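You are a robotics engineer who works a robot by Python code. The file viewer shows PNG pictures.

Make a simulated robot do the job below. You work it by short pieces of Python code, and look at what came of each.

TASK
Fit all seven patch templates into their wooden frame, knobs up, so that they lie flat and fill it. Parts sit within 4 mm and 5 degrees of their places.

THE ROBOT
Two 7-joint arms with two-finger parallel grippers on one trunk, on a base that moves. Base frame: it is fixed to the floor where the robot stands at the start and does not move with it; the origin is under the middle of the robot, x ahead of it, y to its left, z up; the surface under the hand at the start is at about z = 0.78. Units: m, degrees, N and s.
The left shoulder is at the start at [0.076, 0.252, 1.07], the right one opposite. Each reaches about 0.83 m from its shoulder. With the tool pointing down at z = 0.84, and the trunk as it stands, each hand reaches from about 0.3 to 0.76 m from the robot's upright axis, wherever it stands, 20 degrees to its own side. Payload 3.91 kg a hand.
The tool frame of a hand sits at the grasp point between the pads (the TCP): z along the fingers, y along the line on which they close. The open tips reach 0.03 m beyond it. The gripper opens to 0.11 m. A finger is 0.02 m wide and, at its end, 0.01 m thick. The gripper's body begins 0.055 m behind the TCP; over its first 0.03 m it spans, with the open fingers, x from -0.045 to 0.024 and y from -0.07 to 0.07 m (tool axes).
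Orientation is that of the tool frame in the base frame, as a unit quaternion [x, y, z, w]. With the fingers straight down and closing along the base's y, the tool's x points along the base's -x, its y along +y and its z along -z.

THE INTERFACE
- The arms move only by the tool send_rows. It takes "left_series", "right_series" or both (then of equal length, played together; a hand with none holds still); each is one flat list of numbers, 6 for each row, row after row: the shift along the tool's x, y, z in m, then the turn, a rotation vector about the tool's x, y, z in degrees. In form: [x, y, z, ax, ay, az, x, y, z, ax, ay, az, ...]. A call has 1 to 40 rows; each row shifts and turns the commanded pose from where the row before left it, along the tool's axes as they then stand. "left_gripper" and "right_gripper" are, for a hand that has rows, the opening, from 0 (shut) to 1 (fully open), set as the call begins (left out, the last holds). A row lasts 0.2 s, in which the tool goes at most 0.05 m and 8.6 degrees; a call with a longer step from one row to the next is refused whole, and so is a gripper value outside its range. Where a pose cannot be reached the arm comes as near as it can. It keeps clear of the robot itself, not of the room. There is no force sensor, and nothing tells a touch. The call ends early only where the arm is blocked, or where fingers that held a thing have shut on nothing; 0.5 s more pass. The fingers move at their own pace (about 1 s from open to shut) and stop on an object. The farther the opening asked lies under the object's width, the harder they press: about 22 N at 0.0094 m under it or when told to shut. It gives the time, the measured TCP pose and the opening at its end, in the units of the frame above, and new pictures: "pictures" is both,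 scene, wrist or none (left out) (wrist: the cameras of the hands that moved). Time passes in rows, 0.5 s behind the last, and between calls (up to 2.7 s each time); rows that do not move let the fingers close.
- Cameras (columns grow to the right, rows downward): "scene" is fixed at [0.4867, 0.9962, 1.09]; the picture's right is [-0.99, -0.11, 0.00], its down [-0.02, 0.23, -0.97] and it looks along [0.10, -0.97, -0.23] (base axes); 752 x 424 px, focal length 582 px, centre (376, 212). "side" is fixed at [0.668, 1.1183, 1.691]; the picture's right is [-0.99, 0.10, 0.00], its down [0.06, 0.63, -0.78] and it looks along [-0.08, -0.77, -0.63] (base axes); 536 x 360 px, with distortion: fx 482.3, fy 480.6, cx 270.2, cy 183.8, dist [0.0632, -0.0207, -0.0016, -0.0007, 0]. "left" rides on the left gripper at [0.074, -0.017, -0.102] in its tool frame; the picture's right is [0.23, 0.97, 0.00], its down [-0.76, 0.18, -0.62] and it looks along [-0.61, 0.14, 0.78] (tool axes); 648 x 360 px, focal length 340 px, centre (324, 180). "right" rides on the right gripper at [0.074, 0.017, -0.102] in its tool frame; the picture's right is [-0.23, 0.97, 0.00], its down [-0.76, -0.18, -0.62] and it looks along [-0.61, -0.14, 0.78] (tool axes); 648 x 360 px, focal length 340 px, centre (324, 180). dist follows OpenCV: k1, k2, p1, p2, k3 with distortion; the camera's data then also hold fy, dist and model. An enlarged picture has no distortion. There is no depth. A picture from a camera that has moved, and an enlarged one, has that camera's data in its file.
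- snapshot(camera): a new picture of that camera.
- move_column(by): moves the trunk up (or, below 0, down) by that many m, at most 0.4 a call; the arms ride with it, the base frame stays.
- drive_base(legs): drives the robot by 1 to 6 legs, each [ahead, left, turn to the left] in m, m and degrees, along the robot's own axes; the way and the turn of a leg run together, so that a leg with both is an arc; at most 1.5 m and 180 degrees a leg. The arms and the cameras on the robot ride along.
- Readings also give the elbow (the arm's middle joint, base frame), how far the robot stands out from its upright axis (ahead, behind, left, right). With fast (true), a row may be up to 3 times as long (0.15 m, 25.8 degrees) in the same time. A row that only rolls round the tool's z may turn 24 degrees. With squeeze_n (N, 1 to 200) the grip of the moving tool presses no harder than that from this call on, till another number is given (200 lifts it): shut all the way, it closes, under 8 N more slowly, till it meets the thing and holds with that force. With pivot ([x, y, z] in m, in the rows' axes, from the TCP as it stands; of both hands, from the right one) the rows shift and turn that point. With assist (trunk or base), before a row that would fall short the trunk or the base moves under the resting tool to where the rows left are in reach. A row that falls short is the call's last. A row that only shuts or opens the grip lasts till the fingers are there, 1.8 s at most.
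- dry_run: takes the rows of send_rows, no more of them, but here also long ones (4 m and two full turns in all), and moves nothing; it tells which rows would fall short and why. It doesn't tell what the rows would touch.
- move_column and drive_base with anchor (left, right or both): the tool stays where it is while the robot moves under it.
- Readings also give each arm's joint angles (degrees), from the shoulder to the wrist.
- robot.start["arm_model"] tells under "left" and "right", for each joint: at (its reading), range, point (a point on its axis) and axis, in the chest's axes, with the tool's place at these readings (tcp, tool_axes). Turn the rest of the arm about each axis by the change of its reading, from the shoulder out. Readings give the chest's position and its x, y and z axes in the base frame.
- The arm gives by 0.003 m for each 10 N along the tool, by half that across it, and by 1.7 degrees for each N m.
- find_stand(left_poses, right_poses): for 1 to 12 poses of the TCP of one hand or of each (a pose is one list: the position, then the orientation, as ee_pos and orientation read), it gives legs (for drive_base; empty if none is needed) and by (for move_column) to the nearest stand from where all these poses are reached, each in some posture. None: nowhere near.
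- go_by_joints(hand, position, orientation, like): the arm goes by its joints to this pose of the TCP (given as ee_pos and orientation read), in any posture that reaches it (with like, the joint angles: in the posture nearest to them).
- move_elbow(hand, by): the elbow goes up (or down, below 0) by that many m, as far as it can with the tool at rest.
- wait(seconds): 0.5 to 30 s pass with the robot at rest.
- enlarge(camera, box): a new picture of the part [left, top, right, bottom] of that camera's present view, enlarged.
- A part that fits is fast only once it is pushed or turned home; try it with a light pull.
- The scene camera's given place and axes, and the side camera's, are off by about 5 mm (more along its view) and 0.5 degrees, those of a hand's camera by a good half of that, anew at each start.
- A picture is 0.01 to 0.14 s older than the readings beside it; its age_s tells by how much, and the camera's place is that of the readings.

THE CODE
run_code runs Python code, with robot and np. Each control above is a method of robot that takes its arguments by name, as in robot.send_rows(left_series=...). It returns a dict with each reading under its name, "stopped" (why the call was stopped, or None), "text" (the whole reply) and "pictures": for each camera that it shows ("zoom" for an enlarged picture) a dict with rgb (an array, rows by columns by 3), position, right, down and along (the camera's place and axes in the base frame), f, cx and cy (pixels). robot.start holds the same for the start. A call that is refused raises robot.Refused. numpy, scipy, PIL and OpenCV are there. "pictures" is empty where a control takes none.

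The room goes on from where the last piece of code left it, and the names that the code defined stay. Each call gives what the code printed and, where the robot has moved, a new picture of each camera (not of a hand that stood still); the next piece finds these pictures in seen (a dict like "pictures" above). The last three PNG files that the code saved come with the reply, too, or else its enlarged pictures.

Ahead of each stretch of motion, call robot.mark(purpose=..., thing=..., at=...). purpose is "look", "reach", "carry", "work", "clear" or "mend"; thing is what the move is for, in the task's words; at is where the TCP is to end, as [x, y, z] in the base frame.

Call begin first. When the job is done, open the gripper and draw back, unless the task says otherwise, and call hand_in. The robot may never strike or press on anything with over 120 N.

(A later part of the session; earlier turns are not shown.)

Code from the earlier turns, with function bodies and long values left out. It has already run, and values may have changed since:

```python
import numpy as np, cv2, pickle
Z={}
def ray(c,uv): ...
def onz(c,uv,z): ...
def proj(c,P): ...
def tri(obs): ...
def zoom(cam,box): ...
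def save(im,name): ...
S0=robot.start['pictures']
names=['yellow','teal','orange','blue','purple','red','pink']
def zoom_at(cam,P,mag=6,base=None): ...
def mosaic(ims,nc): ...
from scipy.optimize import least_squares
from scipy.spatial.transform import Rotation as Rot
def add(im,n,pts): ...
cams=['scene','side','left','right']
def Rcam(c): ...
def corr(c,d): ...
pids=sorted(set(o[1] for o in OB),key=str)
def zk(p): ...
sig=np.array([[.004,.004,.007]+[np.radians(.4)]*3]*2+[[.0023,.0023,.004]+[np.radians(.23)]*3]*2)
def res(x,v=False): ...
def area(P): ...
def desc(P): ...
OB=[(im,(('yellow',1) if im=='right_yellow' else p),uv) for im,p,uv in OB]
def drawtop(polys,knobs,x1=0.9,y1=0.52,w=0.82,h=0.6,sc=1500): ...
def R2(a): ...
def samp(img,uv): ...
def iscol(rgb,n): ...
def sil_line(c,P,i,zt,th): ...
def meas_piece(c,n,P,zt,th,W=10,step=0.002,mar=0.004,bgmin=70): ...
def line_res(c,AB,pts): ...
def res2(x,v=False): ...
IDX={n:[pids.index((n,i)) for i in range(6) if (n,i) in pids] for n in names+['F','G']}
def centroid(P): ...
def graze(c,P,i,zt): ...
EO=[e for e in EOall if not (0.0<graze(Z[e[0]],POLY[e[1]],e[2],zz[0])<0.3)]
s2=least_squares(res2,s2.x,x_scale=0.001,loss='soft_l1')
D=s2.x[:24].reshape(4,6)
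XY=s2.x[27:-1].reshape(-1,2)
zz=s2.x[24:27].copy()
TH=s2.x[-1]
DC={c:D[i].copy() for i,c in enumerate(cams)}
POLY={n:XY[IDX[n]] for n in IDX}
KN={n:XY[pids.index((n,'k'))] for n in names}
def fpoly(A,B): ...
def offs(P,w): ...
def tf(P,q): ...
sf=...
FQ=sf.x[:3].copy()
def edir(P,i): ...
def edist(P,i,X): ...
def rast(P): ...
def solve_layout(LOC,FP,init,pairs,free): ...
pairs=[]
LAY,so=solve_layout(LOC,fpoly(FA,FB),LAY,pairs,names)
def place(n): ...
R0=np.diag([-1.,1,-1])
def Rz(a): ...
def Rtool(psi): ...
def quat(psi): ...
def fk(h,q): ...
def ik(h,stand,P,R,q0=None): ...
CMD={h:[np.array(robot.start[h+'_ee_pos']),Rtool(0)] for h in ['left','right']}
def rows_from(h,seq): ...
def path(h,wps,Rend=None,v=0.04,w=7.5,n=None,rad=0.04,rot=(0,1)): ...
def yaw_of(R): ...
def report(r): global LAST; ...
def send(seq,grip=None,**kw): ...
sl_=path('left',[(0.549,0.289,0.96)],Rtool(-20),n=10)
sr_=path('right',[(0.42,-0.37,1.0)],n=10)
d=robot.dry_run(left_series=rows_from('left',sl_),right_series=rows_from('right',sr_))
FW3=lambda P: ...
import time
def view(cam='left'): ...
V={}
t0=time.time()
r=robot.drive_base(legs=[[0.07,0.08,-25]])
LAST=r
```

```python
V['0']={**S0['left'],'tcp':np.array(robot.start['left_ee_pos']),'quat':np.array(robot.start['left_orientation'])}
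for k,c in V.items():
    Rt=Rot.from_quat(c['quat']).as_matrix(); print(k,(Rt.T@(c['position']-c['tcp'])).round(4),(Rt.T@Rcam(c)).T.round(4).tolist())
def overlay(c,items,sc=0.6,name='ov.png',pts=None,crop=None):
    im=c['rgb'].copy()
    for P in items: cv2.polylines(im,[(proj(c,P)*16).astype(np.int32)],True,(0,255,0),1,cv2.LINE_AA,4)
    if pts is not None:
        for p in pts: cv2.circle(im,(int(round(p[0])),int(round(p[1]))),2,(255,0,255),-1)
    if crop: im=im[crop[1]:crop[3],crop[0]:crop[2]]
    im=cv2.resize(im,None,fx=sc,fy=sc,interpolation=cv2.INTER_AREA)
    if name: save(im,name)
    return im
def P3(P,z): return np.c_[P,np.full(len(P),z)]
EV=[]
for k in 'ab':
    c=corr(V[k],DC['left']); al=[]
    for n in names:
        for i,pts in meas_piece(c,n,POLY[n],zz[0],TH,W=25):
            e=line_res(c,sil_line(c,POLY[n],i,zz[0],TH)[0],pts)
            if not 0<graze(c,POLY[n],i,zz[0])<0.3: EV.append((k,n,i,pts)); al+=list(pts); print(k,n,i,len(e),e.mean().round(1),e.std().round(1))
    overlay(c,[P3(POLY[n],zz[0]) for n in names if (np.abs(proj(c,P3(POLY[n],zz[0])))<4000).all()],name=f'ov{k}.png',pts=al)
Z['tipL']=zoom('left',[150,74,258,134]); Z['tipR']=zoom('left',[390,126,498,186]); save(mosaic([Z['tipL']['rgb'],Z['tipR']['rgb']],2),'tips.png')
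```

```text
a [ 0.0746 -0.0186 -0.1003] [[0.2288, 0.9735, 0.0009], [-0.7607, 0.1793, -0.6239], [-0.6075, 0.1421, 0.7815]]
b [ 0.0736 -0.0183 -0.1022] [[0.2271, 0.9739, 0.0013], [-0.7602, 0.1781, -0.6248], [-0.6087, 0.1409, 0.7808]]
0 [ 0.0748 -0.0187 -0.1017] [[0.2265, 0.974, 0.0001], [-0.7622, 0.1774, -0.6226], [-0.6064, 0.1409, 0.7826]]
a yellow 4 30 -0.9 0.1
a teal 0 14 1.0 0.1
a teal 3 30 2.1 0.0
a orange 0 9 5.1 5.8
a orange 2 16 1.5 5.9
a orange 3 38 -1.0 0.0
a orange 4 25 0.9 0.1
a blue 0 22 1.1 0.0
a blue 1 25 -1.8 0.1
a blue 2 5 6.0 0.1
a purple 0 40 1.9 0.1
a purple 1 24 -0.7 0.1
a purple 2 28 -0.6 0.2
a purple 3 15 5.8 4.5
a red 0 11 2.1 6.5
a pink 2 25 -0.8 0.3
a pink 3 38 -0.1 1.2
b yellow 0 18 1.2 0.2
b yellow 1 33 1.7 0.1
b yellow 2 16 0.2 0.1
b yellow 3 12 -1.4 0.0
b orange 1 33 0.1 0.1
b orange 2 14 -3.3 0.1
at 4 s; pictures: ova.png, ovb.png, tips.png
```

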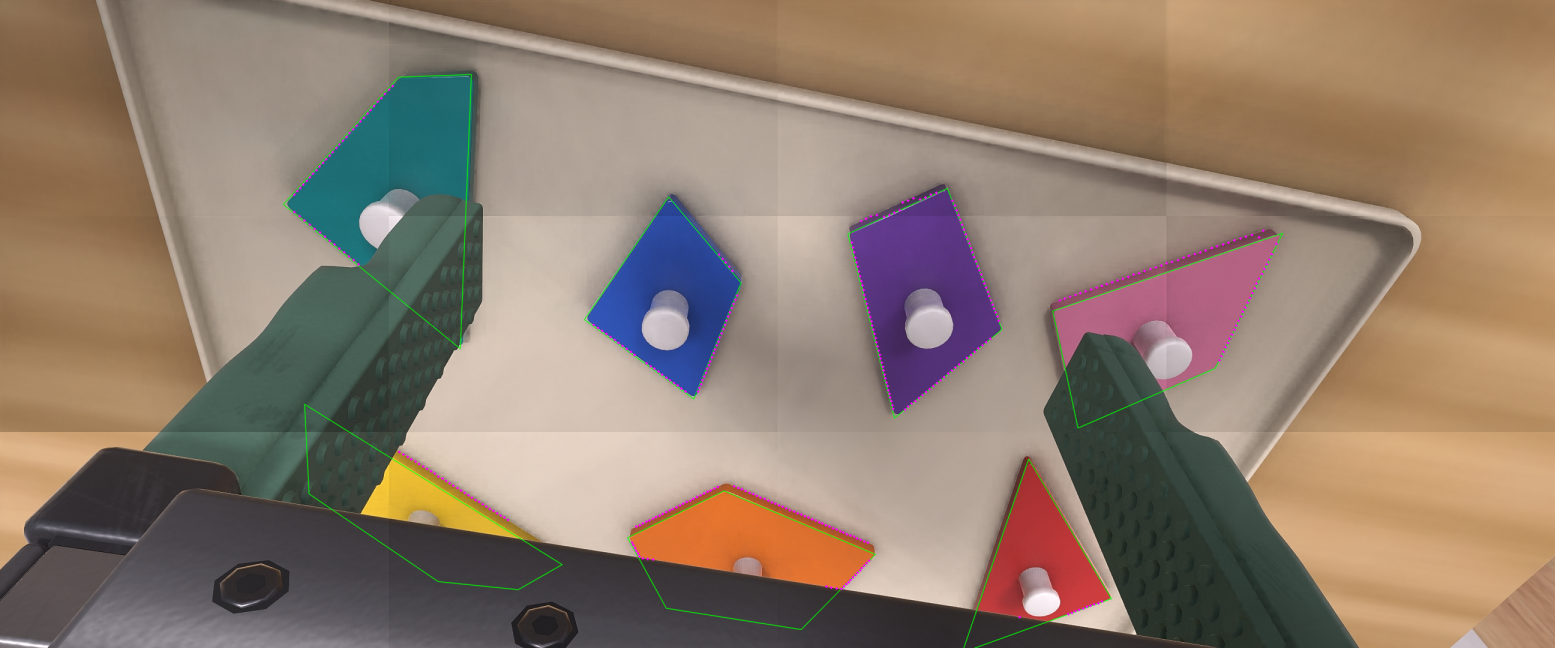

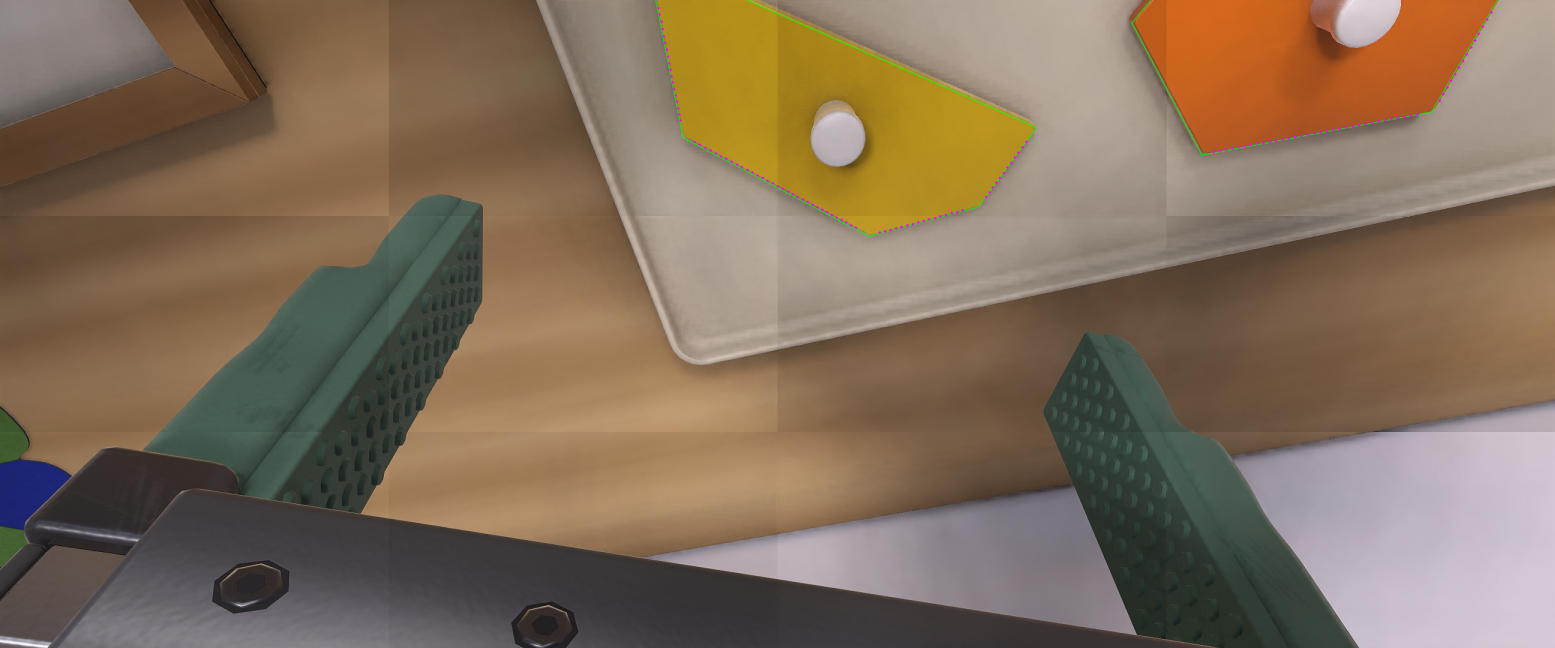

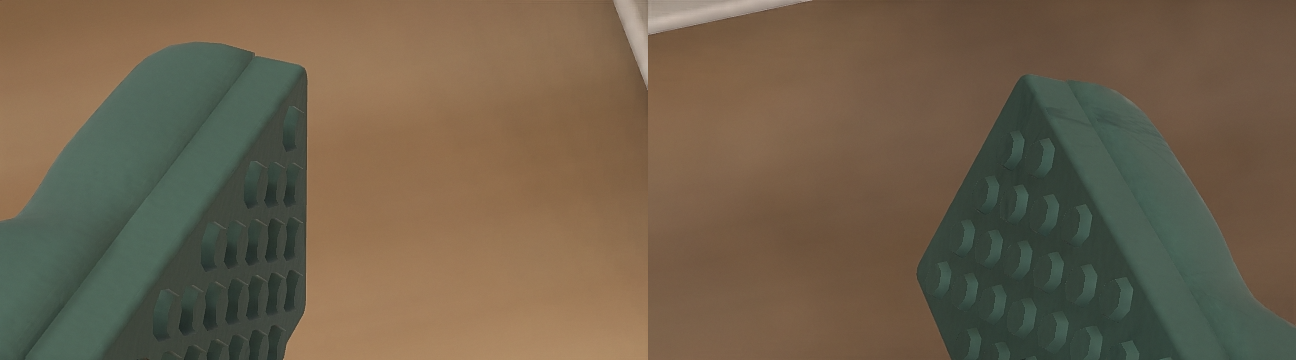

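```python
Z['left_va']=V['a']; Z['left_vb']=V['b']
def clean(c,n,P,i,pts,zt):
    e=line_res(c,sil_line(c,P,i,zt,TH)[0],pts); return e.std()<0.7 and len(e)>6
EO=[e for e in EO if clean(corr(Z[e[0]],DC[e[0].split('_')[0]]),e[1],POLY[e[1]],e[2],e[3],zz[0])]
EO+=[('left_v'+k,n,i,pts) for k,n,i,pts in EV if clean(corr(V[k],DC['left']),n,POLY[n],i,pts,zz[0])]
OB.append(('left_vb',('F',3),np.array([175.5,67])/0.6)); OB.append(('left_vb',('G',3),np.array([248,101])/0.6))
s2=least_squares(res2,s2.x,x_scale=0.001,loss='soft_l1')
print(np.sqrt(np.mean(res2(s2.x,True)**2)))
D=s2.x[:24].reshape(4,6); print((D[:,:3]*1000).round(1),np.degrees(D[:,3:]).round(2)); print(s2.x[24:27],s2.x[-1])
print(np.sqrt(np.diag(np.linalg.inv(s2.jac.T@s2.jac)))[12:30].round(5))
XY=s2.x[27:-1].reshape(-1,2); zz=s2.x[24:27].copy(); TH=s2.x[-1]
DC={c:D[i].copy() for i,c in enumerate(cams)}
POLY={n:XY[IDX[n]] for n in IDX}; KN={n:XY[pids.index((n,'k'))] for n in names}
for n,P in POLY.items(): print(n,desc(P), KN.get(n), ((centroid(P)-KN[n])*1000).round(1) if n in KN else '')
Rtc=sum(Rot.from_quat(c['quat']).as_matrix().T@Rcam(c) for c in V.values()); U,_,Vt=np.linalg.svd(Rtc); Rtc=U@Vt
ptc=np.array([0.074,-0.0173,-0.1018])
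def toolpose(c):
    R=Rcam(c)@Rtc.T; return c['position']-R@ptc,R
def intool(c):
    c2=dict(c); c2['position']=ptc; c2['right'],c2['down'],c2['along']=Rtc.T; return corr(c2,DC['left'])
for k,uv,y in [('tipL',(307,67),-.055),('tipL',(306,312),-.055),('tipR',(1023-648,72),.055),('tipR',(915-648,273),.055)]:
    c=intool(Z[k]); d=ray(c,uv); print(k,(c['position']+d*(y-c['position'][1])/d[1]).round(4))
def zat(c,uv,xy):
    d=ray(c,uv); t=((xy-c['position'][:2])@d[:2])/(d[:2]@d[:2]); return c['position'][2]+t*d[2]
c=corr(Z['scene_fr3'],DC['scene'])
print('floor',zat(c,(612,55),POLY['F'][1]),zat(c,(612,69),POLY['F'][1]),zat(c,(513,65),POLY['F'][2]),zat(c,(513,79),POLY['F'][2]),'outer',[zat(c,(295,v),POLY['G'][3]) for v in (178,195,213,218)])
c=corr(Z['right_f1'],DC['right']); print([zat(c,uv,POLY['F'][i]) for i,uv in [(1,(248,111)),(1,(254,99)),(2,(408,239)),(2,(413,225))]])
for k in V: p,R=toolpose(V[k]); print(k,p.round(4),V[k]['tcp'],yaw_of(R).round(2),R[:,2].round(4))
```

```text
Traceback (most recent call last):
  File "code15", line 8, in <module>
    s2=least_squares(res2,s2.x,x_scale=0.001,loss='soft_l1')
  File "code7", line 54, in res2
    C={k:corr(Z[k],D[cams.index(k.split('_')[0])]) for k in Z}
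                     ~~~~~~~~~~^^^^^^^^^^^^^^^^^
ValueError: 'tipL' is not in list
at 4 s; pictures: none, as the robot has not moved
```

```python
Z['left_tipL']=Z.pop('tipL'); Z['left_tipR']=Z.pop('tipR')
s2=least_squares(res2,s2.x,x_scale=0.001,loss='soft_l1')
print(np.sqrt(np.mean(res2(s2.x,True)**2)))
D=s2.x[:24].reshape(4,6); print((D[:,:3]*1000).round(1),np.degrees(D[:,3:]).round(2)); print(s2.x[24:27],s2.x[-1])
print(np.sqrt(np.diag(np.linalg.inv(s2.jac.T@s2.jac)))[12:30].round(5))
XY=s2.x[27:-1].reshape(-1,2); zz=s2.x[24:27].copy(); TH=s2.x[-1]
DC={c:D[i].copy() for i,c in enumerate(cams)}
POLY={n:XY[IDX[n]] for n in IDX}; KN={n:XY[pids.index((n,'k'))] for n in names}
for n,P in POLY.items(): print(n,desc(P), KN.get(n), ((centroid(P)-KN[n])*1000).round(1) if n in KN else '')
Rtc=sum(Rot.from_quat(c['quat']).as_matrix().T@Rcam(c) for c in V.values()); U,_,Vt=np.linalg.svd(Rtc); Rtc=U@Vt
ptc=np.array([0.074,-0.0173,-0.1018])
def toolpose(c):
    R=Rcam(c)@Rtc.T; return c['position']-R@ptc,R
def intool(c):
    c2=dict(c); c2['position']=ptc; c2['right'],c2['down'],c2['along']=Rtc.T; return corr(c2,DC['left'])
def tips():
  for k,uv,y in [('tipL',(307,67),-.055),('tipL',(306,312),-.055),('tipR',(1023-648,72),.055),('tipR',(915-648,273),.055)]:
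    c=intool(Z['left_'+k]); d=ray(c,uv); print(k,(c['position']+d*(y-c['position'][1])/d[1]).round(4),(c['position']+d*(0.03-c['position'][2])/d[2]).round(4))
tips()
def zat(c,uv,xy):
    d=ray(c,uv); t=((xy-c['position'][:2])@d[:2])/(d[:2]@d[:2]); return round(float(c['position'][2]+t*d[2]),4)
c=corr(Z['scene_fr3'],DC['scene'])
print('floor',zat(c,(612,55),POLY['F'][1]),zat(c,(612,69),POLY['F'][1]),zat(c,(513,65),POLY['F'][2]),zat(c,(513,79),POLY['F'][2]),'outer',[zat(c,(295,v),POLY['G'][3]) for v in (178,195,213,218)])
c=corr(Z['right_f1'],DC['right']); print([zat(c,uv,POLY['F'][i]) for i,uv in [(1,(248,111)),(1,(254,99)),(2,(408,239)),(2,(413,225))]])
for k in V: p,R=toolpose(V[k]); print(k,p.round(4),V[k]['tcp'],yaw_of(R).round(2),R[:,2].round(4))
```

```text
right_yellow 0 17 0.09 0.63
0.24494814253666375
[[-3.3  5.1 -2.8]
 [-0.6  0.8 -1.5]
 [-0.1  0.4 -1.7]
 [-0.1  1.3  1.4]] [[-0.51  0.44  0.09]
 [ 0.03  0.11 -0.05]
 [-0.   -0.24  0.06]
 [ 0.14 -0.15 -0.25]]
[0.78738011 0.8052666  0.79118235] 0.00588522728661681
[0.00046 0.00134 0.00168 0.00056 0.00102 0.00067 0.00069 0.00142 0.00178
 0.00148 0.00166 0.00097 0.00209 0.00209 0.0021  0.00049 0.00114 0.0004 ]
yellow area 5786 L [ 53.3  74.3  39.5  31.5 134.4] ang [ 61.1 125.8 135.  135.   83.1] dir [ -24.6   29.5   74.6  119.6 -143.5] [0.72190111 0.09861908] [ 0.3 -0.1]
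teal area 3800 L [ 76.6 107.1  23.6  67.8] ang [ 90.2  54.1  72.6 143.1] dir [ 31.9 157.8 -94.8 -57.9] [0.5729787  0.15066895] [ 0.1 -0. ]
orange area 7416 L [53.6 72.6 67.4 82.9 56.4] ang [107.5 118.9 107.1  89.2 117.3] dir [   8.5   69.5  142.4 -126.8  -64.1] [0.77092471 0.24533038] [ 0.4 -0.2]
blue area 2690 L [55.2 57.8 41.4 61.4] ang [ 96.8  67.9 122.5  72.8] dir [  39.8  151.9 -150.6  -43.4] [0.62270888 0.23666907] [ 0.2 -0.4]
purple area 3289 L [86.8 57.7 63.5 37.4] ang [100.6  57.1 112.3  90. ] dir [   9.3  132.2 -160.1  -70. ] [0.63339387 0.33243615] [0.1 0.1]
red area 4596 L [ 83.  110.8 138.3] ang [53.3 89.9 36.9] dir [ 115.9 -154.   -10.8] [0.79443268 0.3855747 ] [0.4 0.3]
pink area 3858 L [61.3 57.3 58.4 82.2] ang [ 91.1  79.3 127.   62.6] dir [ 15.  115.6 168.7 -73.9] [0.65795601 0.42138521] [0.1 0.2]
F area 32758 L [152.7  40.2 153.5 182.5 183. ] ang [ 89.8 135.8 134.7  89.9  89.7] dir [ -15.1   29.1   74.3  164.4 -105.3] None 
G area 44594 L [174.9  52.9 175.1 212.9 213.5] ang [ 90.4 134.9 134.9  90.5  89.4] dir [ -16.    29.1   74.3  163.8 -105.6] None 
tipL [ 0.0072 -0.055   0.0317] [ 0.0081 -0.0545  0.03  ]
tipL [-0.0127 -0.055   0.0318] [-0.0115 -0.0545  0.03  ]
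tipR [0.0103 0.055  0.0256] [0.0081 0.0575 0.03  ]
tipR [-0.0086  0.055   0.0254] [-0.0116  0.0576  0.03  ]
floor 0.7908 0.7856 0.7909 0.7857 outer [0.7907, 0.7851, 0.7792, 0.7775]
[0.7911, 0.7864, 0.791, 0.7857]
a [0.5486 0.2881 0.9584] [0.5496 0.289  0.9599] -19.73 [-3.8e-03  6.0e-04 -1.0e+00]
b [0.7031 0.0893 0.9599] [0.7035 0.0904 0.9594] -44.8 [-0.0021  0.0022 -1.    ]
0 [0.4379 0.2878 1.0995] [0.4389 0.2892 1.0997] 0.06 [-1.6e-03  3.0e-04 -1.0e+00]
at 4 s; pictures: none, as the robot has not moved
```

```python
CEN={n:centroid(POLY[n]) for n in names}; LOC={n:POLY[n]-CEN[n] for n in names}
sf=least_squares(lambda x:np.r_[(tf(fpoly(x[3],x[4]),x)-POLY['F']).ravel(),(tf(offs(fpoly(x[3],x[4]),x[5]),x)-POLY['G']).ravel()]*1000,sf.x)
FQ=sf.x[:3].copy(); FA,FB,FW=sf.x[3:]; print(sf.x)
LAY,so=solve_layout(LOC,fpoly(FA,FB),LAY,pairs,names); print(so.x[-2:],so.fun[:-23].round(2))
CMD['left']=[toolpose(V['b'])[0],Rtool(-45.06)]
FOFF=np.array([-0.0008,0.0012,0])
tgt=np.r_[CEN['yellow'],0.842]-Rtool(-45)@FOFF
robot.mark(purpose='reach',thing='yellow patch template',at=[*map(float,tgt[:2]),0.821])
r=send(path('left',[tgt],Rtool(-45),v=0.03),grip=0.04/0.11)
def state(key):
    V[key]=c=view(); p,R=toolpose(c)
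    print(key,'tool',p.round(4),'err mm',((p-CMD['left'][0])*1000).round(2),'yaw',yaw_of(R).round(2),'rot err',Rot.from_matrix(R@CMD['left'][1].T).as_rotvec(degrees=True).round(2)); return c
c=state('y_hover')
overlay(corr(c,DC['left']),[P3(POLY['yellow'],zz[0])])
zs=zoom_at('scene',[*CEN['yellow'],0.805]); save(zs['rgb'],'zs.png'); Z['scene_yh']=zs
```

```text
[ 4.84537614e-01 -1.31592148e-01 -1.56919500e+01  1.82179915e-01
  2.85391453e-02  1.52962383e-02]
[0.00099458 0.00097648] [-0.04 -0.06 -0.04 -0.02  0.02  0.05  0.09 -0.07  0.    0.12  0.   -0.02
  0.09 -0.1  -0.06 -0.03 -0.04  0.03 -0.01  0.06 -0.02  0.05  0.01  0.04
 -0.04 -0.    0.   -0.12  0.05 -0.   -0.13  0.08 -0.08 -0.01 -0.    0.04
  0.06 -0.06 -0.03 -0.    0.1  -0.01  0.09  0.03]
t 6.1 stop None pos [0.7215, 0.0989, 0.8411] err mm [ 0.7  0.7 -0.9] yaw -44.77 rot err [0.09 0.21 0.23] w 0.0406 q [119.9, 49.5, -93.6, 91.4, 88.7, -85.0, 22.2] elbow [0.5723, 0.3676, 1.0601] chest [0.1365, 0.0362, 1.0797]
y_hover tool [0.7205 0.0979 0.8417] err mm [-0.3  -0.32 -0.34] yaw -44.87 rot err [0.14 0.13 0.13]
at 6 s; pictures: scene, left, side, ov.png, zs.png
```

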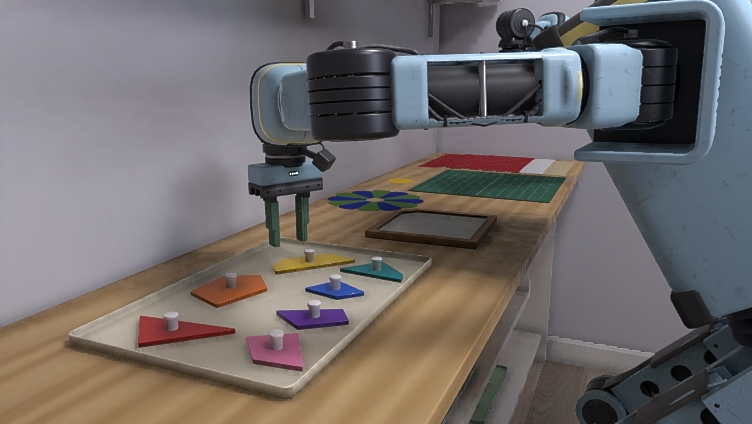

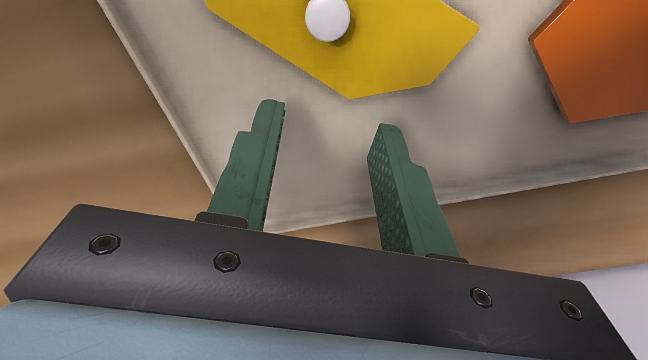

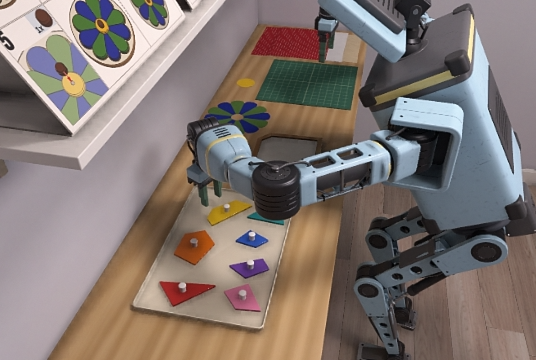

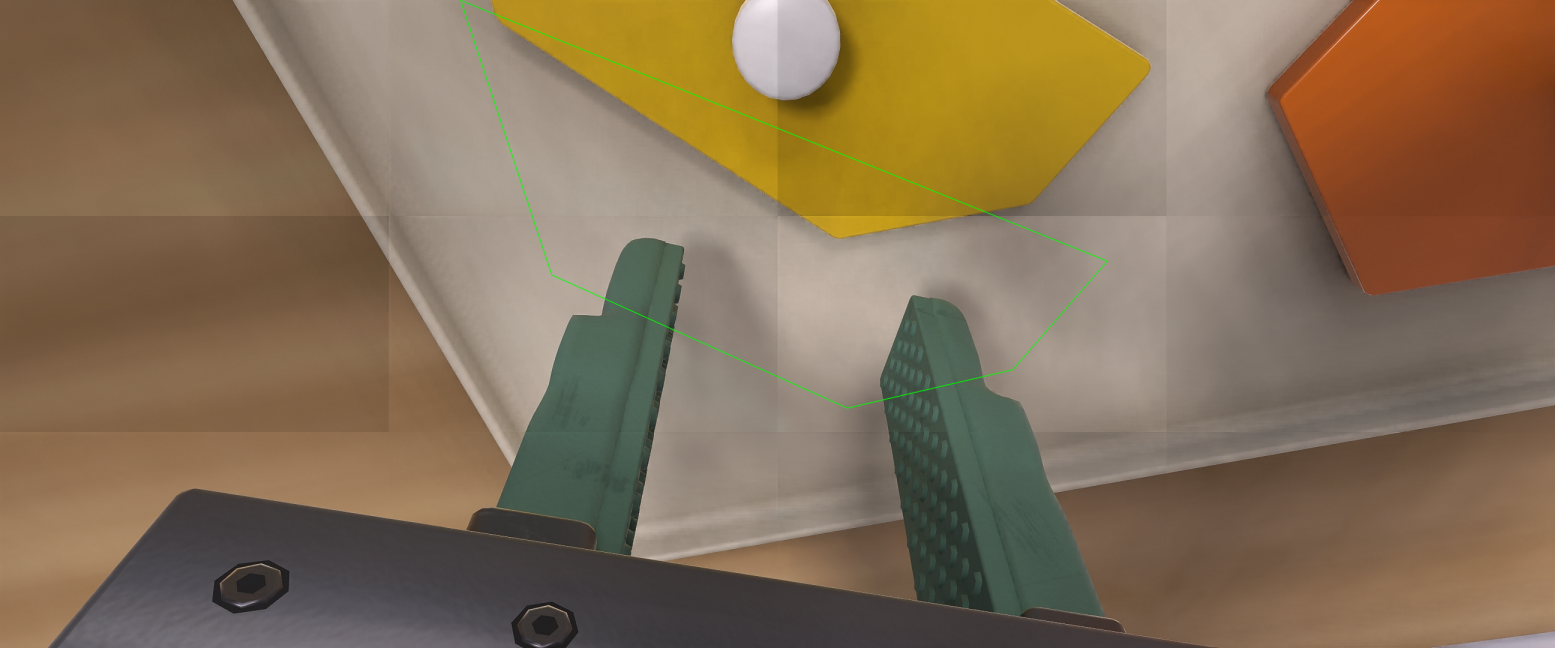

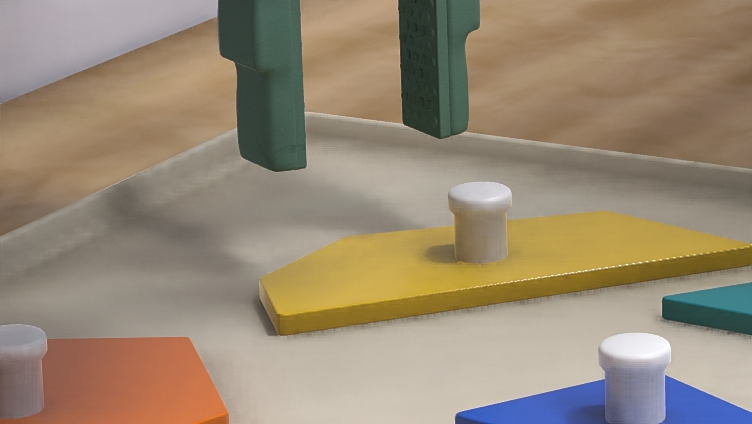

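```python
def cc(c,cam): return corr(c,DC[cam])
def fit_piece(n,cs,q0,zt,freez=False,Ws=(30,10,6),verbose=True,bgmin=70):
    q=np.r_[q0,zt].astype(float)
    for W in Ws:
        E=[]; P=tf(LOC[n],q)
        for ci,c in enumerate(cs):
            for i,pts in meas_piece(c,n,P,q[3],TH,W=W,bgmin=bgmin,step=0.0015):
                if 0<graze(c,P,i,q[3])<0.3 or len(pts)<5: continue
                l=cv2.fitLine(pts.astype(np.float32),cv2.DIST_L1,0,0.01,0.01).ravel(); e=np.abs((pts-l[2:])@[l[1],-l[0]])
                if (e<0.8).mean()>0.7: E.append((ci,i,pts[e<0.8]))
        def r(x): return np.concatenate([line_res(cs[ci],sil_line(cs[ci],tf(LOC[n],x),i,x[3],TH)[0],pts) for ci,i,pts in E]+[[(x[3]-zt)*(10 if freez else 1e6)]])
        so=least_squares(r,q,x_scale=[.001,.001,1,.001],loss='soft_l1'); q=so.x
    if verbose: print(n,q.round(4),'rms',np.sqrt(np.mean(so.fun**2)).round(2),[(ci,i,len(p),round(float(line_res(cs[ci],sil_line(cs[ci],tf(LOC[n],q),i,q[3],TH)[0],p).mean()),1)) for ci,i,p in E])
    return q
c=cc(V['y_hover'],'left'); k=onz(c,np.array([786,39])/0.6,zz[1]); print(k)
a=onz(c,np.array([838,239])/0.6,zz[0]); b=onz(c,np.array([497,20])/0.6,zz[0]); a0=np.degrees(np.arctan2(*(a-b)[1::-1]))-edir(LOC['yellow'],1); print(a0)
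Q={n:np.r_[CEN[n],0] for n in names}; Q['yellow']=np.r_[k[:2],a0]
fit_piece('yellow',[c],Q['yellow'],zz[0]); fit_piece('yellow',[c],Q['yellow'],zz[0],True)
def survey(ns):
    out={}
    for n in ns:
        P=[*Q[n][:2],0.795]; cs=[cc(zoom_at(cam,P),cam) for cam in ['scene','side']]
        out[n]=fit_piece(n,cs,Q[n],zz[0])[:3]; print('   shift',((out[n]-Q[n])*[1000,1000,1]).round(2))
    return out
o=survey(names)
zf=cc(zoom('scene',[355,190,505,265]),'scene')
overlay(zf,[P3(POLY['F'],zz[2]),P3(POLY['G'],zz[2])],sc=1,name='fr.png')
# fingertips
ct=intool(V['y_hover'])
for uv in [(685,246),(912,294),(879,383)]:
    d=ray(ct,np.array(uv)/0.6); print((ct['position']+d*(0.03-ct['position'][2])/d[2]).round(4))
p,R=toolpose(V['y_hover'])
for uv,uv2 in [((685,246),(441,139)),((912,294),(307,169))]:
    P,e=tri([(c,np.array(uv)/0.6),(cc(Z['scene_yh'],'scene'),uv2)]); print((R.T@(P-p)).round(4),e)
```

```text
[0.68266437 0.12209388 0.8052666 ]
-5.204878884750698
yellow [ 0.684   0.1216 -5.209   0.7874] rms 0.44 [(0, 1, 45, -0.2), (0, 2, 22, 0.6), (0, 3, 16, -0.5)]
yellow [ 0.6832  0.1217 -5.2844  0.7887] rms 0.09 [(0, 1, 45, 0.0), (0, 2, 22, 0.0), (0, 3, 16, 0.0)]
yellow [ 0.6846  0.1211 -5.2345  0.7874] rms 0.16 [(0, 0, 30, 0.2), (0, 1, 35, 0.2), (0, 2, 18, 0.3), (0, 4, 85, 0.1), (1, 0, 31, 0.0), (1, 1, 34, -0.2), (1, 2, 22, 0.1), (1, 4, 85, 0.0)]
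   shift [ 1.97 -0.95 -0.03]
teal [ 0.573   0.1507 -0.0409  0.7874] rms 0.09 [(0, 0, 28, 0.1), (0, 3, 40, -0.0), (1, 0, 19, -0.0), (1, 2, 8, 0.1)]
   shift [-0.01  0.02 -0.04]
orange [ 0.7713  0.2451 -0.0454  0.7874] rms 0.14 [(0, 2, 36, 0.0), (0, 3, 50, -0.0), (0, 4, 33, 0.0), (1, 0, 31, 0.0), (1, 1, 44, -0.1), (1, 2, 40, 0.0), (1, 3, 50, -0.1), (1, 4, 33, 0.0)]
   shift [ 0.02 -0.07 -0.05]
blue [ 0.6229  0.2362 -0.1251  0.7874] rms 0.21 [(0, 0, 25, 0.0), (0, 1, 29, 0.1), (0, 2, 23, 0.1), (0, 3, 33, 0.1), (1, 0, 27, -0.1), (1, 1, 13, 0.2), (1, 2, 23, -0.2), (1, 3, 26, -0.0)]
   shift [-0.04 -0.06 -0.13]
purple [ 0.6335  0.3326 -0.0124  0.7874] rms 0.19 [(0, 0, 44, -0.1), (0, 2, 37, -0.2), (0, 3, 20, 0.2), (1, 0, 41, -0.2), (1, 2, 36, -0.0), (1, 3, 20, -0.2)]
   shift [-0.01  0.03 -0.01]
red [ 0.7948  0.3859 -0.0065  0.7874] rms 0.28 [(0, 0, 50, 0.0), (0, 1, 69, 0.4), (0, 2, 70, -0.1), (1, 1, 69, -0.4), (1, 2, 76, 0.2)]
   shift [-0.01  0.03 -0.01]
pink [0.6582 0.4213 0.1046 0.7874] rms 2.89 [(0, 0, 24, 0.5), (0, 3, 50, 0.0), (1, 0, 36, 0.7), (1, 2, 34, 6.8), (1, 3, 50, 0.2)]
   shift [ 0.1  -0.31  0.1 ]
[ 0.0082 -0.0196  0.03  ]
[0.0082 0.0227 0.03  ]
[-0.0123  0.0228  0.03  ]
[ 0.0072 -0.0194  0.0317] [np.float64(0.0002477869560418198), np.float64(0.0002477869560419989)]
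[0.0071 0.0234 0.0321] [np.float64(9.235056160032837e-05), np.float64(9.235056160010191e-05)]
at 6 s; pictures: fr.png
```

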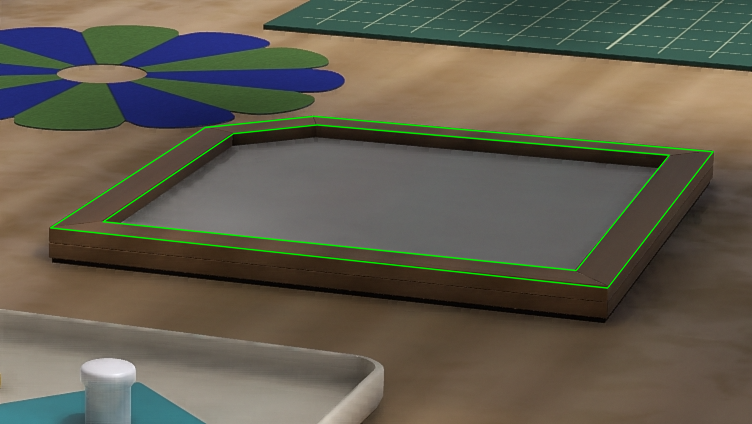

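```python
Q['yellow']=o['yellow']
Z['left_yh']=V['y_hover']; Z['scene_y2']=zoom_at('scene',[*Q['yellow'][:2],0.795]); Z['side_y2']=zoom_at('side',[*Q['yellow'][:2],0.795])
def edges(k,n,P,zt,W=14):
    c=cc(Z[k],k.split('_')[0]); out=[]
    for i,pts in meas_piece(c,n,P,zt,TH,W=W):
        if 0<graze(c,P,i,zt)<0.3 or len(pts)<6: continue
        l=cv2.fitLine(pts.astype(np.float32),cv2.DIST_L1,0,0.01,0.01).ravel(); e=np.abs((pts-l[2:])@[l[1],-l[0]])
        if (e<0.8).mean()>0.9: out.append((k,n,i,pts[e<0.8]))
    return out
EY=sum([edges(k,'yellow',tf(LOC['yellow'],Q['yellow']),zz[0]) for k in ['left_yh','scene_y2','side_y2']],[])
EO2=EO+[e for e in edges('left_yh','orange',POLY['orange'],zz[0]) if e[2]==1]
print([(e[0],e[1],e[2],len(e[3])) for e in EO2[-2:]+EY])
FT=[('left_tipL',(307,67),1,-1,.1099),('left_tipL',(306,312),-1,-1,.1099),('left_tipR',(375,72),1,1,.1099),('left_tipR',(267,273),-1,1,.1099),
    ('left_yh',(685/.6,246/.6),1,-1,.0403),('left_yh',(912/.6,294/.6),1,1,.0403),('left_yh',(879/.6,383/.6),-1,1,.0403)]
FS=[('scene_yh',(441,139),1,-1,.0403,'y_hover'),('scene_yh',(307,169),1,1,.0403,'y_hover')]
n2=len(s2.x); vk=['left_0','left_va','left_vb','left_yh']
def res3(x,v=False,sv=1.0,sfoc=1e-5):
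    D=x[:24].reshape(4,6); zz=x[24:27]; XY=x[27:n2-1].reshape(-1,2); th=x[n2-1]; qy=x[n2:n2+3]; fa,fb,fz=x[n2+3:n2+6]; dv=x[n2+6:n2+30].reshape(4,6); fs=x[n2+30]
    C={}
    for k in Z:
        d=D[cams.index(k.split('_')[0])]
        if k.startswith('left'): d=d+dv[vk.index(k) if k in vk else 0]
        C[k]=corr(Z[k],d)
        if k.startswith('left'): C[k]['f']=C[k]['f']*(1+fs)
    PP={n:XY[IDX[n]] for n in names}; PY=tf(PP['yellow']-centroid(PP['yellow']),qy); r=[]
    for im,p,uv in OB: r.append((proj(C[im],[*XY[pids.index(p)],zz[zk(p)]])-uv)/(1.0 if zk(p) else 10))
    for e_,PQ in [(e,PP[e[1]]) for e in EO2]+[(e,PY) for e in EY]:
        k,n,i,pts=e_; e=line_res(C[k],sil_line(C[k],PQ,i,zz[0],th)[0],pts); r.append(e)
        if v and abs(e.mean())>0.5: print(k,n,i,e.mean().round(2))
    for k,uv,sx,sy,w in FT:
        c2=dict(Z[k]); c2['position']=ptc; c2['right'],c2['down'],c2['along']=Rtc.T; c2=corr(c2,D[2]); c2['f']=c2['f']*(1+fs)
        e=proj(c2,[sx*fa,sy*(w/2+fb),fz])-uv; r.append(e/2)
        if v: print(k,e.round(1))
    for k,uv,sx,sy,w,vv in FS:
        p,R=toolpose(V[vv]); e=proj(C[k],p+R@[sx*fa,sy*(w/2+fb),fz])-uv; r.append(e/1.5)
        if v: print(k,e.round(1))
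    return np.concatenate(r+[(D/sig).ravel(),(dv/np.array([.0003]*3+[.0008]*3)/sv).ravel(),[(fz-0.03)/0.002,fs/sfoc]])
x3=np.r_[s2.x,Q['yellow'],0.01,0.001,0.03,np.zeros(25)]
s3=least_squares(res3,x3,x_scale='jac')
print(s3.cost); res3(s3.x,True)
x=s3.x; D=x[:24].reshape(4,6); print((D[:,:3]*1000).round(1),np.degrees(D[:,3:]).round(2)); print(x[24:27],x[n2-1:n2+6]); dv=x[n2+6:n2+30].reshape(4,6); print((dv[:,:3]*1000).round(2),np.degrees(dv[:,3:]).round(3))
```

```text
[('left_vb', 'orange', 2, 14), ('left_yh', 'orange', 1, 17), ('left_yh', 'yellow', 1, 34), ('left_yh', 'yellow', 2, 16), ('left_yh', 'yellow', 3, 12), ('scene_y2', 'yellow', 0, 23), ('scene_y2', 'yellow', 1, 22), ('scene_y2', 'yellow', 4, 49), ('side_y2', 'yellow', 0, 22), ('side_y2', 'yellow', 1, 25), ('side_y2', 'yellow', 2, 16), ('side_y2', 'yellow', 4, 63)]
60.53013210520037
left_tipL [ 0.6 -1.8]
left_tipL [-0.1  0.8]
left_tipR [0.6 0.7]
left_tipR [-1.2  1.4]
left_yh [-0.8  0.6]
left_yh [0. 1.]
left_yh [ 1.1 -4.4]
scene_yh [-0.3  0.3]
scene_yh [-0.1 -1.2]
[[ 0.5  3.1  1.4]
 [ 2.8 -1.3  5. ]
 [-1.4 -0.7 -3.2]
 [ 1.5 -0.2  0.2]] [[-0.52  0.38  0.07]
 [ 0.    0.08 -0.12]
 [ 0.07 -0.14  0.01]
 [ 0.05 -0.15 -0.32]]
[0.78983413 0.80761408 0.79358939] [ 5.84574949e-03  6.81155819e-01  1.21580671e-01 -5.21428110e+00
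  9.86872968e-03  1.00287859e-03  2.94210740e-02]
[[ 0.19  0.16  0.17]
 [-0.2   0.32 -0.58]
 [ 0.01 -0.4   0.12]
 [-0.06  0.16  0.29]] [[-0.023  0.022 -0.017]
 [-0.006 -0.001  0.035]
 [ 0.032 -0.019  0.012]
 [-0.015 -0.006 -0.046]]
at 6 s; pictures: 110_zoom.png, 111_zoom.png
```

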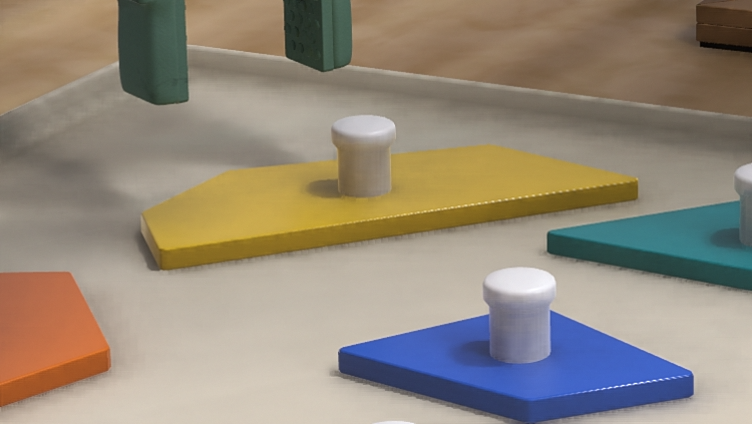

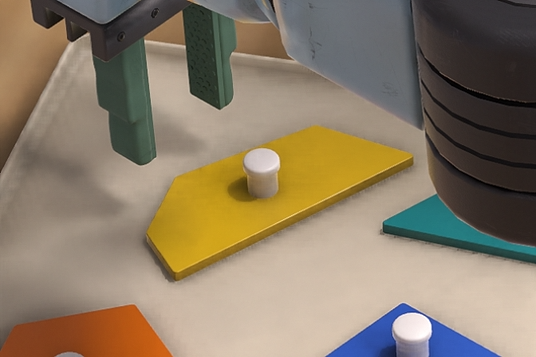

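```python
XY=x[27:n2-1].reshape(-1,2); zz=x[24:27].copy(); TH=x[n2-1]; DC={c:D[i].copy() for i,c in enumerate(cams)}; FZ=x[n2+5]
POLY={n:XY[IDX[n]] for n in IDX}; CEN={n:centroid(POLY[n]) for n in names}; LOC={n:POLY[n]-CEN[n] for n in names}
Q={n:np.r_[CEN[n],0] for n in names}; Q['yellow']=x[n2:n2+3].copy()
sf=least_squares(lambda x:np.r_[(tf(fpoly(x[3],x[4]),x)-POLY['F']).ravel(),(tf(offs(fpoly(x[3],x[4]),x[5]),x)-POLY['G']).ravel()]*1000,sf.x)
FQ=sf.x[:3].copy(); FA,FB,FW=sf.x[3:]; print(sf.x)
LAY,so=solve_layout(LOC,fpoly(FA,FB),LAY,pairs,names); print(so.x[-2:],np.abs(so.fun[:-23]).max())
for n in names: print(n,Q[n].round(4),place(n).round(4))
ZG=0.8222
tgt=np.r_[Q['yellow'][:2]+0.0003,ZG]
robot.mark(purpose='reach',thing='yellow patch template',at=tgt.tolist())
r=send(path('left',[[*tgt[:2],0.843],tgt],Rtool(-48),v=0.018,rad=0.015))
c=cc(state('y_down'),'left')
q=fit_piece('yellow',[c],Q['yellow'],zz[0],True); p,R=toolpose(V['y_down']); print('in tool',(R.T@(np.r_[q[:2],q[3]]-p)).round(4))
overlay(c,[P3(tf(LOC['yellow'],Q['yellow']),zz[0])])
save(zoom_at('scene',[*Q['yellow'][:2],0.80])['rgb'],'zs.png')
```

```text
[ 4.82713772e-01 -1.29727841e-01 -1.55921896e+01  1.81197578e-01
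  2.84690428e-02  1.51666617e-02]
[0.00119151 0.00076942] 0.0986739598628115
yellow [ 0.6812  0.1216 -5.2143] [  0.4951  -0.1968 -45.2161]
teal [0.5703 0.1508 0.    ] [  0.407   -0.1686 -47.6809]
orange [0.7672 0.245  0.    ] [  0.4676  -0.1275 -78.3533]
blue [0.6198 0.2359 0.    ] [ 0.5404 -0.1557 34.5623]
purple [0.6302 0.3316 0.    ] [ 5.595000e-01 -9.890000e-02 -1.256026e+02]
red [0.7905 0.3849 0.    ] [ 0.4372 -0.0623 48.3047]
pink [0.6545 0.4203 0.    ] [ 0.5103 -0.0742 48.7506]
t 7.7 stop None pos [0.6816, 0.1237, 0.822] err mm [ 0.1  1.8 -0.2] yaw -47.8 rot err [-0.1   0.05  0.2 ] w 0.0406 q [118.6, 56.0, -95.9, 102.6, 86.6, -82.0, 24.2] elbow [0.5587, 0.4012, 1.055] chest [0.1359, 0.0359, 1.0817]
y_down tool [0.6797 0.1217 0.8222] err mm [-1.75 -0.14 -0.05] yaw -47.81 rot err [0.03 0.12 0.19]
yellow [ 0.6797  0.1211 -5.3191  0.7902] rms 0.35 [(0, 0, 31, 0.2), (0, 1, 29, -0.5), (0, 2, 6, -0.3), (0, 3, 16, 0.4), (0, 4, 55, -0.1)]
in tool [-0.0006 -0.0004  0.0319]
at 8 s; pictures: scene, left, side, ov.png, zs.png
```

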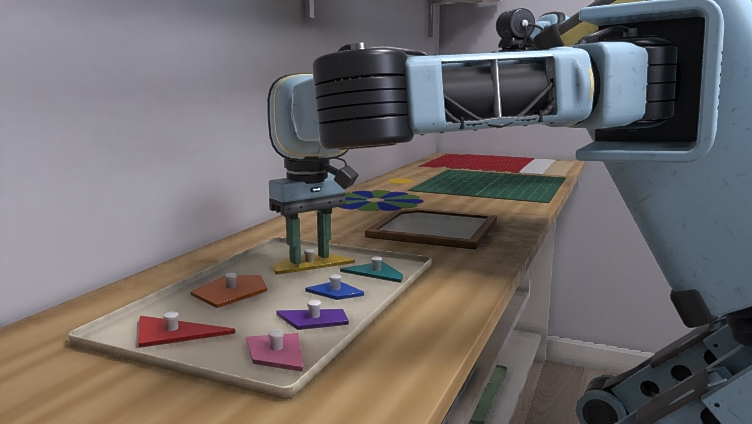

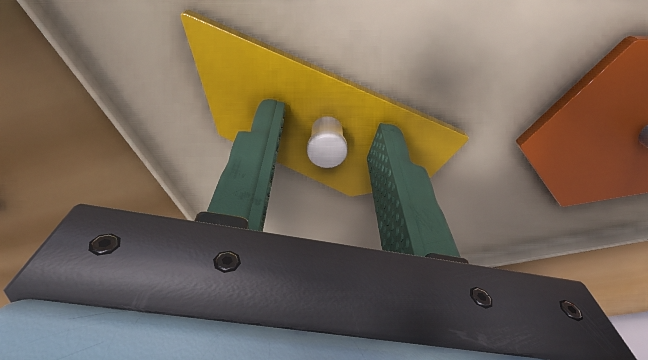

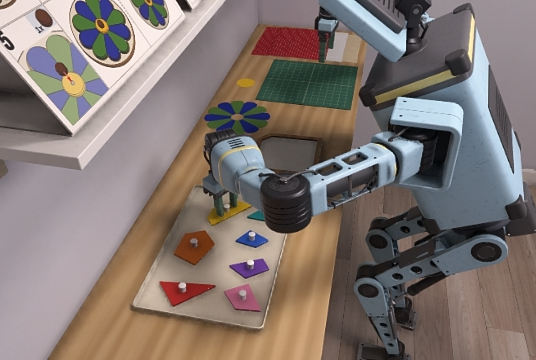

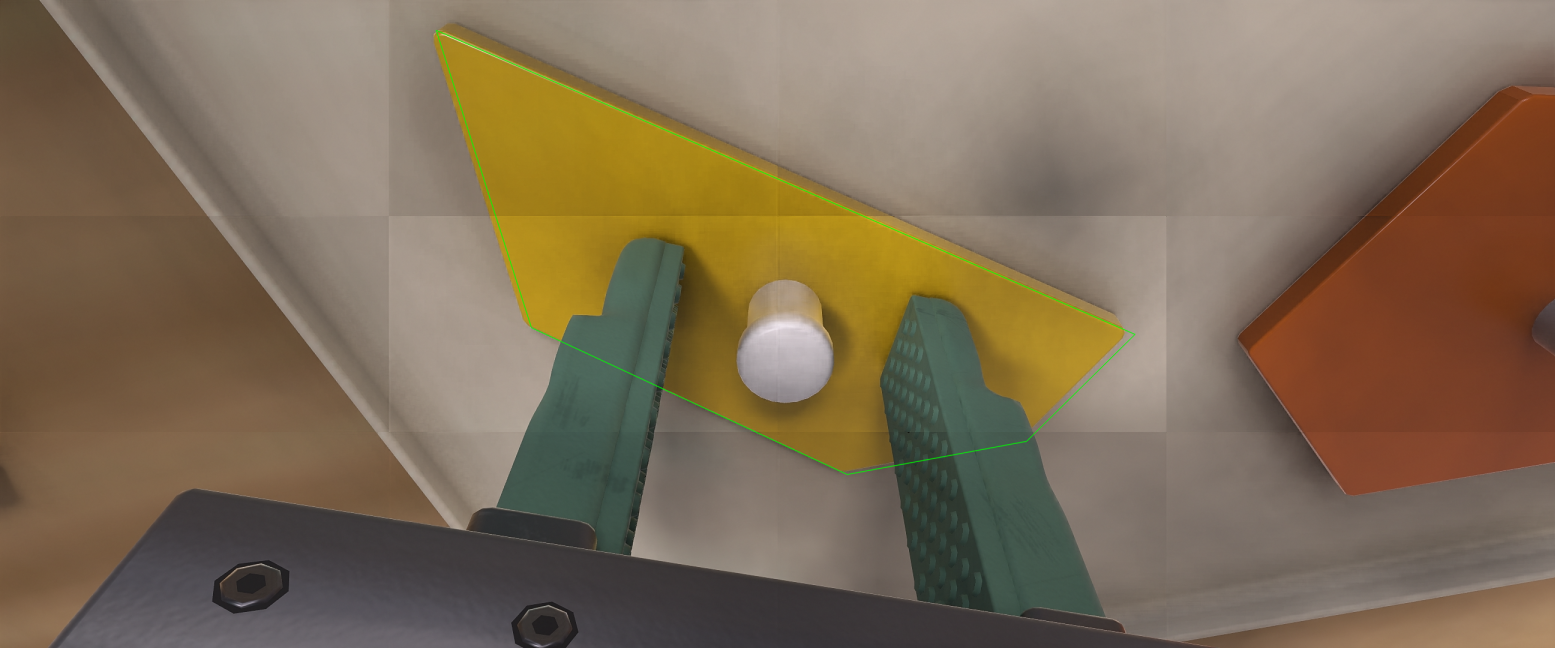

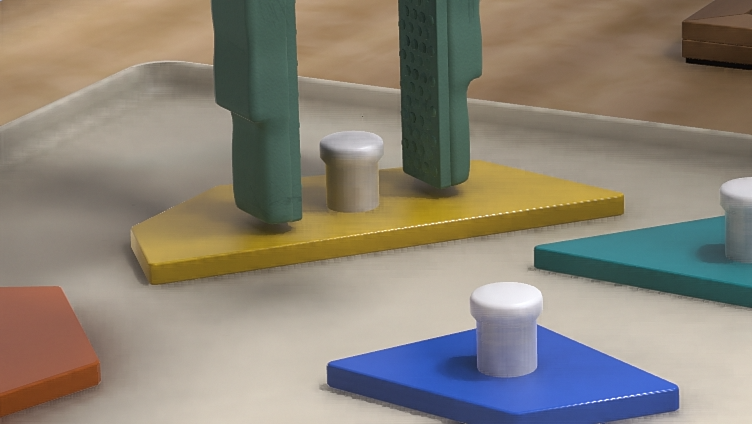

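```python
def cmdcam(c):
    p,R=c['cmd']; c2=dict(c); c2['position']=p+R@ptc; c2['right'],c2['down'],c2['along']=(R@Rtc).T; return corr(c2,DC['left'])
_state=state
def state(key):
    c=_state(key); c['cmd']=(CMD['left'][0].copy(),CMD['left'][1].copy()); return cmdcam(c)
def Rq(q): return Rot.from_rotvec([q[4],q[5],0],degrees=True).as_matrix()@Rz(q[2])
def tq(q): return np.array([q[0],q[1],q[3]])
def local(c,q):
    R=Rq(q); c2=dict(c); c2['position']=R.T@(c['position']-tq(q))
    for k in ['right','down','along']: c2[k]=R.T@c[k]
    return c2
def inl(pts,tol=0.9):
    l=cv2.fitLine(pts.astype(np.float32),cv2.DIST_L1,0,0.01,0.01).ravel(); return np.abs((pts-l[2:])@[l[1],-l[0]])<tol
def fit6(n,cs,q0,Ws=(30,10,6),st=1.0,sz=0.003,bgmin=70,skip=()):
    q0=np.array(q0,float); q=q0.copy(); P=LOC[n]
    for W in Ws:
        E=[]
        for ci,c in enumerate(cs):
            cl=local(c,q)
            for i,pts in meas_piece(cl,n,P,0,TH,W=W,bgmin=bgmin,step=0.001,mar=0.003):
                if 0<graze(cl,P,i,0)<0.3 or len(pts)<6 or (ci,i) in skip: continue
                m=inl(pts)
                if m.mean()>0.7: E.append((ci,i,pts[m]))
        def rr(x):
            L=[local(c,x) for c in cs]; return [line_res(L[ci],sil_line(L[ci],P,i,0,TH)[0],pts) for ci,i,pts in E]
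        def r(x): return np.concatenate(rr(x)+[(x-q0)/[.02,.02,20,sz,st,st]])
        so=least_squares(r,q,x_scale=[.001,.001,1,.001,1,1],loss='soft_l1'); q=so.x
    sd=np.sqrt(np.diag(np.linalg.inv(so.jac.T@so.jac)))*[1000,1000,1,1000,1,1]
    print(n,(q*[1000,1000,1,1000,1,1]).round(2),'sd',sd.round(2),[(ci,i,len(p),round(float(e.mean()),1)) for (ci,i,p),e in zip(E,rr(q))])
    global LE; LE=E
    return q
def W3(P,q,z=0): return P3(P,z)@Rq(q).T+tq(q)
np.set_printoptions(suppress=True,linewidth=200)
def hold(grip,n=1): return send([tuple(CMD['left'])]*n,grip=grip)
r=hold(0)
c=state('y_grip'); qh=fit6('yellow',[c],[*Q['yellow'],zz[0],0,0])
overlay(c,[W3(LOC['yellow'],qh)],pts=np.concatenate([e[2] for e in LE]))
zs=cc(zoom_at('scene',[*Q['yellow'][:2],0.80]),'scene'); fit6('yellow',[zs],[*Q['yellow'],zz[0],0,0],sz=1e-4,st=0.05); save(zs['rgb'],'zs.png')
```

```text
t 8.5 stop None pos [0.6817, 0.1236, 0.8218] err mm [ 0.2  1.7 -0.4] yaw -47.8 rot err [-0.1   0.05  0.2 ] w 0.0153 q [118.6, 56.0, -95.9, 102.6, 86.6, -82.0, 24.2] elbow [0.5585, 0.4014, 1.0574] chest [0.1359, 0.0358, 1.0817]
y_grip tool [0.6798 0.1217 0.8219] err mm [-1.65 -0.21 -0.26] yaw -47.82 rot err [0.05 0.11 0.18]
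yellow [681.66 121.67  -5.47 790.59  -0.32  -0.18] sd [0.04 0.04 0.05 0.06 0.06 0.14] [(0, 0, 48, 0.0), (0, 1, 41, -0.0), (0, 2, 11, -0.1), (0, 3, 26, 0.1), (0, 4, 88, -0.0)]
yellow [681.52 121.88  -5.28 789.83   0.     0.  ] sd [0.15 0.31 0.17 0.1  0.05 0.05] [(0, 0, 47, -0.0), (0, 1, 11, 0.0), (0, 4, 128, 0.0)]
at 9 s; pictures: scene, left, side, ov.png, zs.png
```

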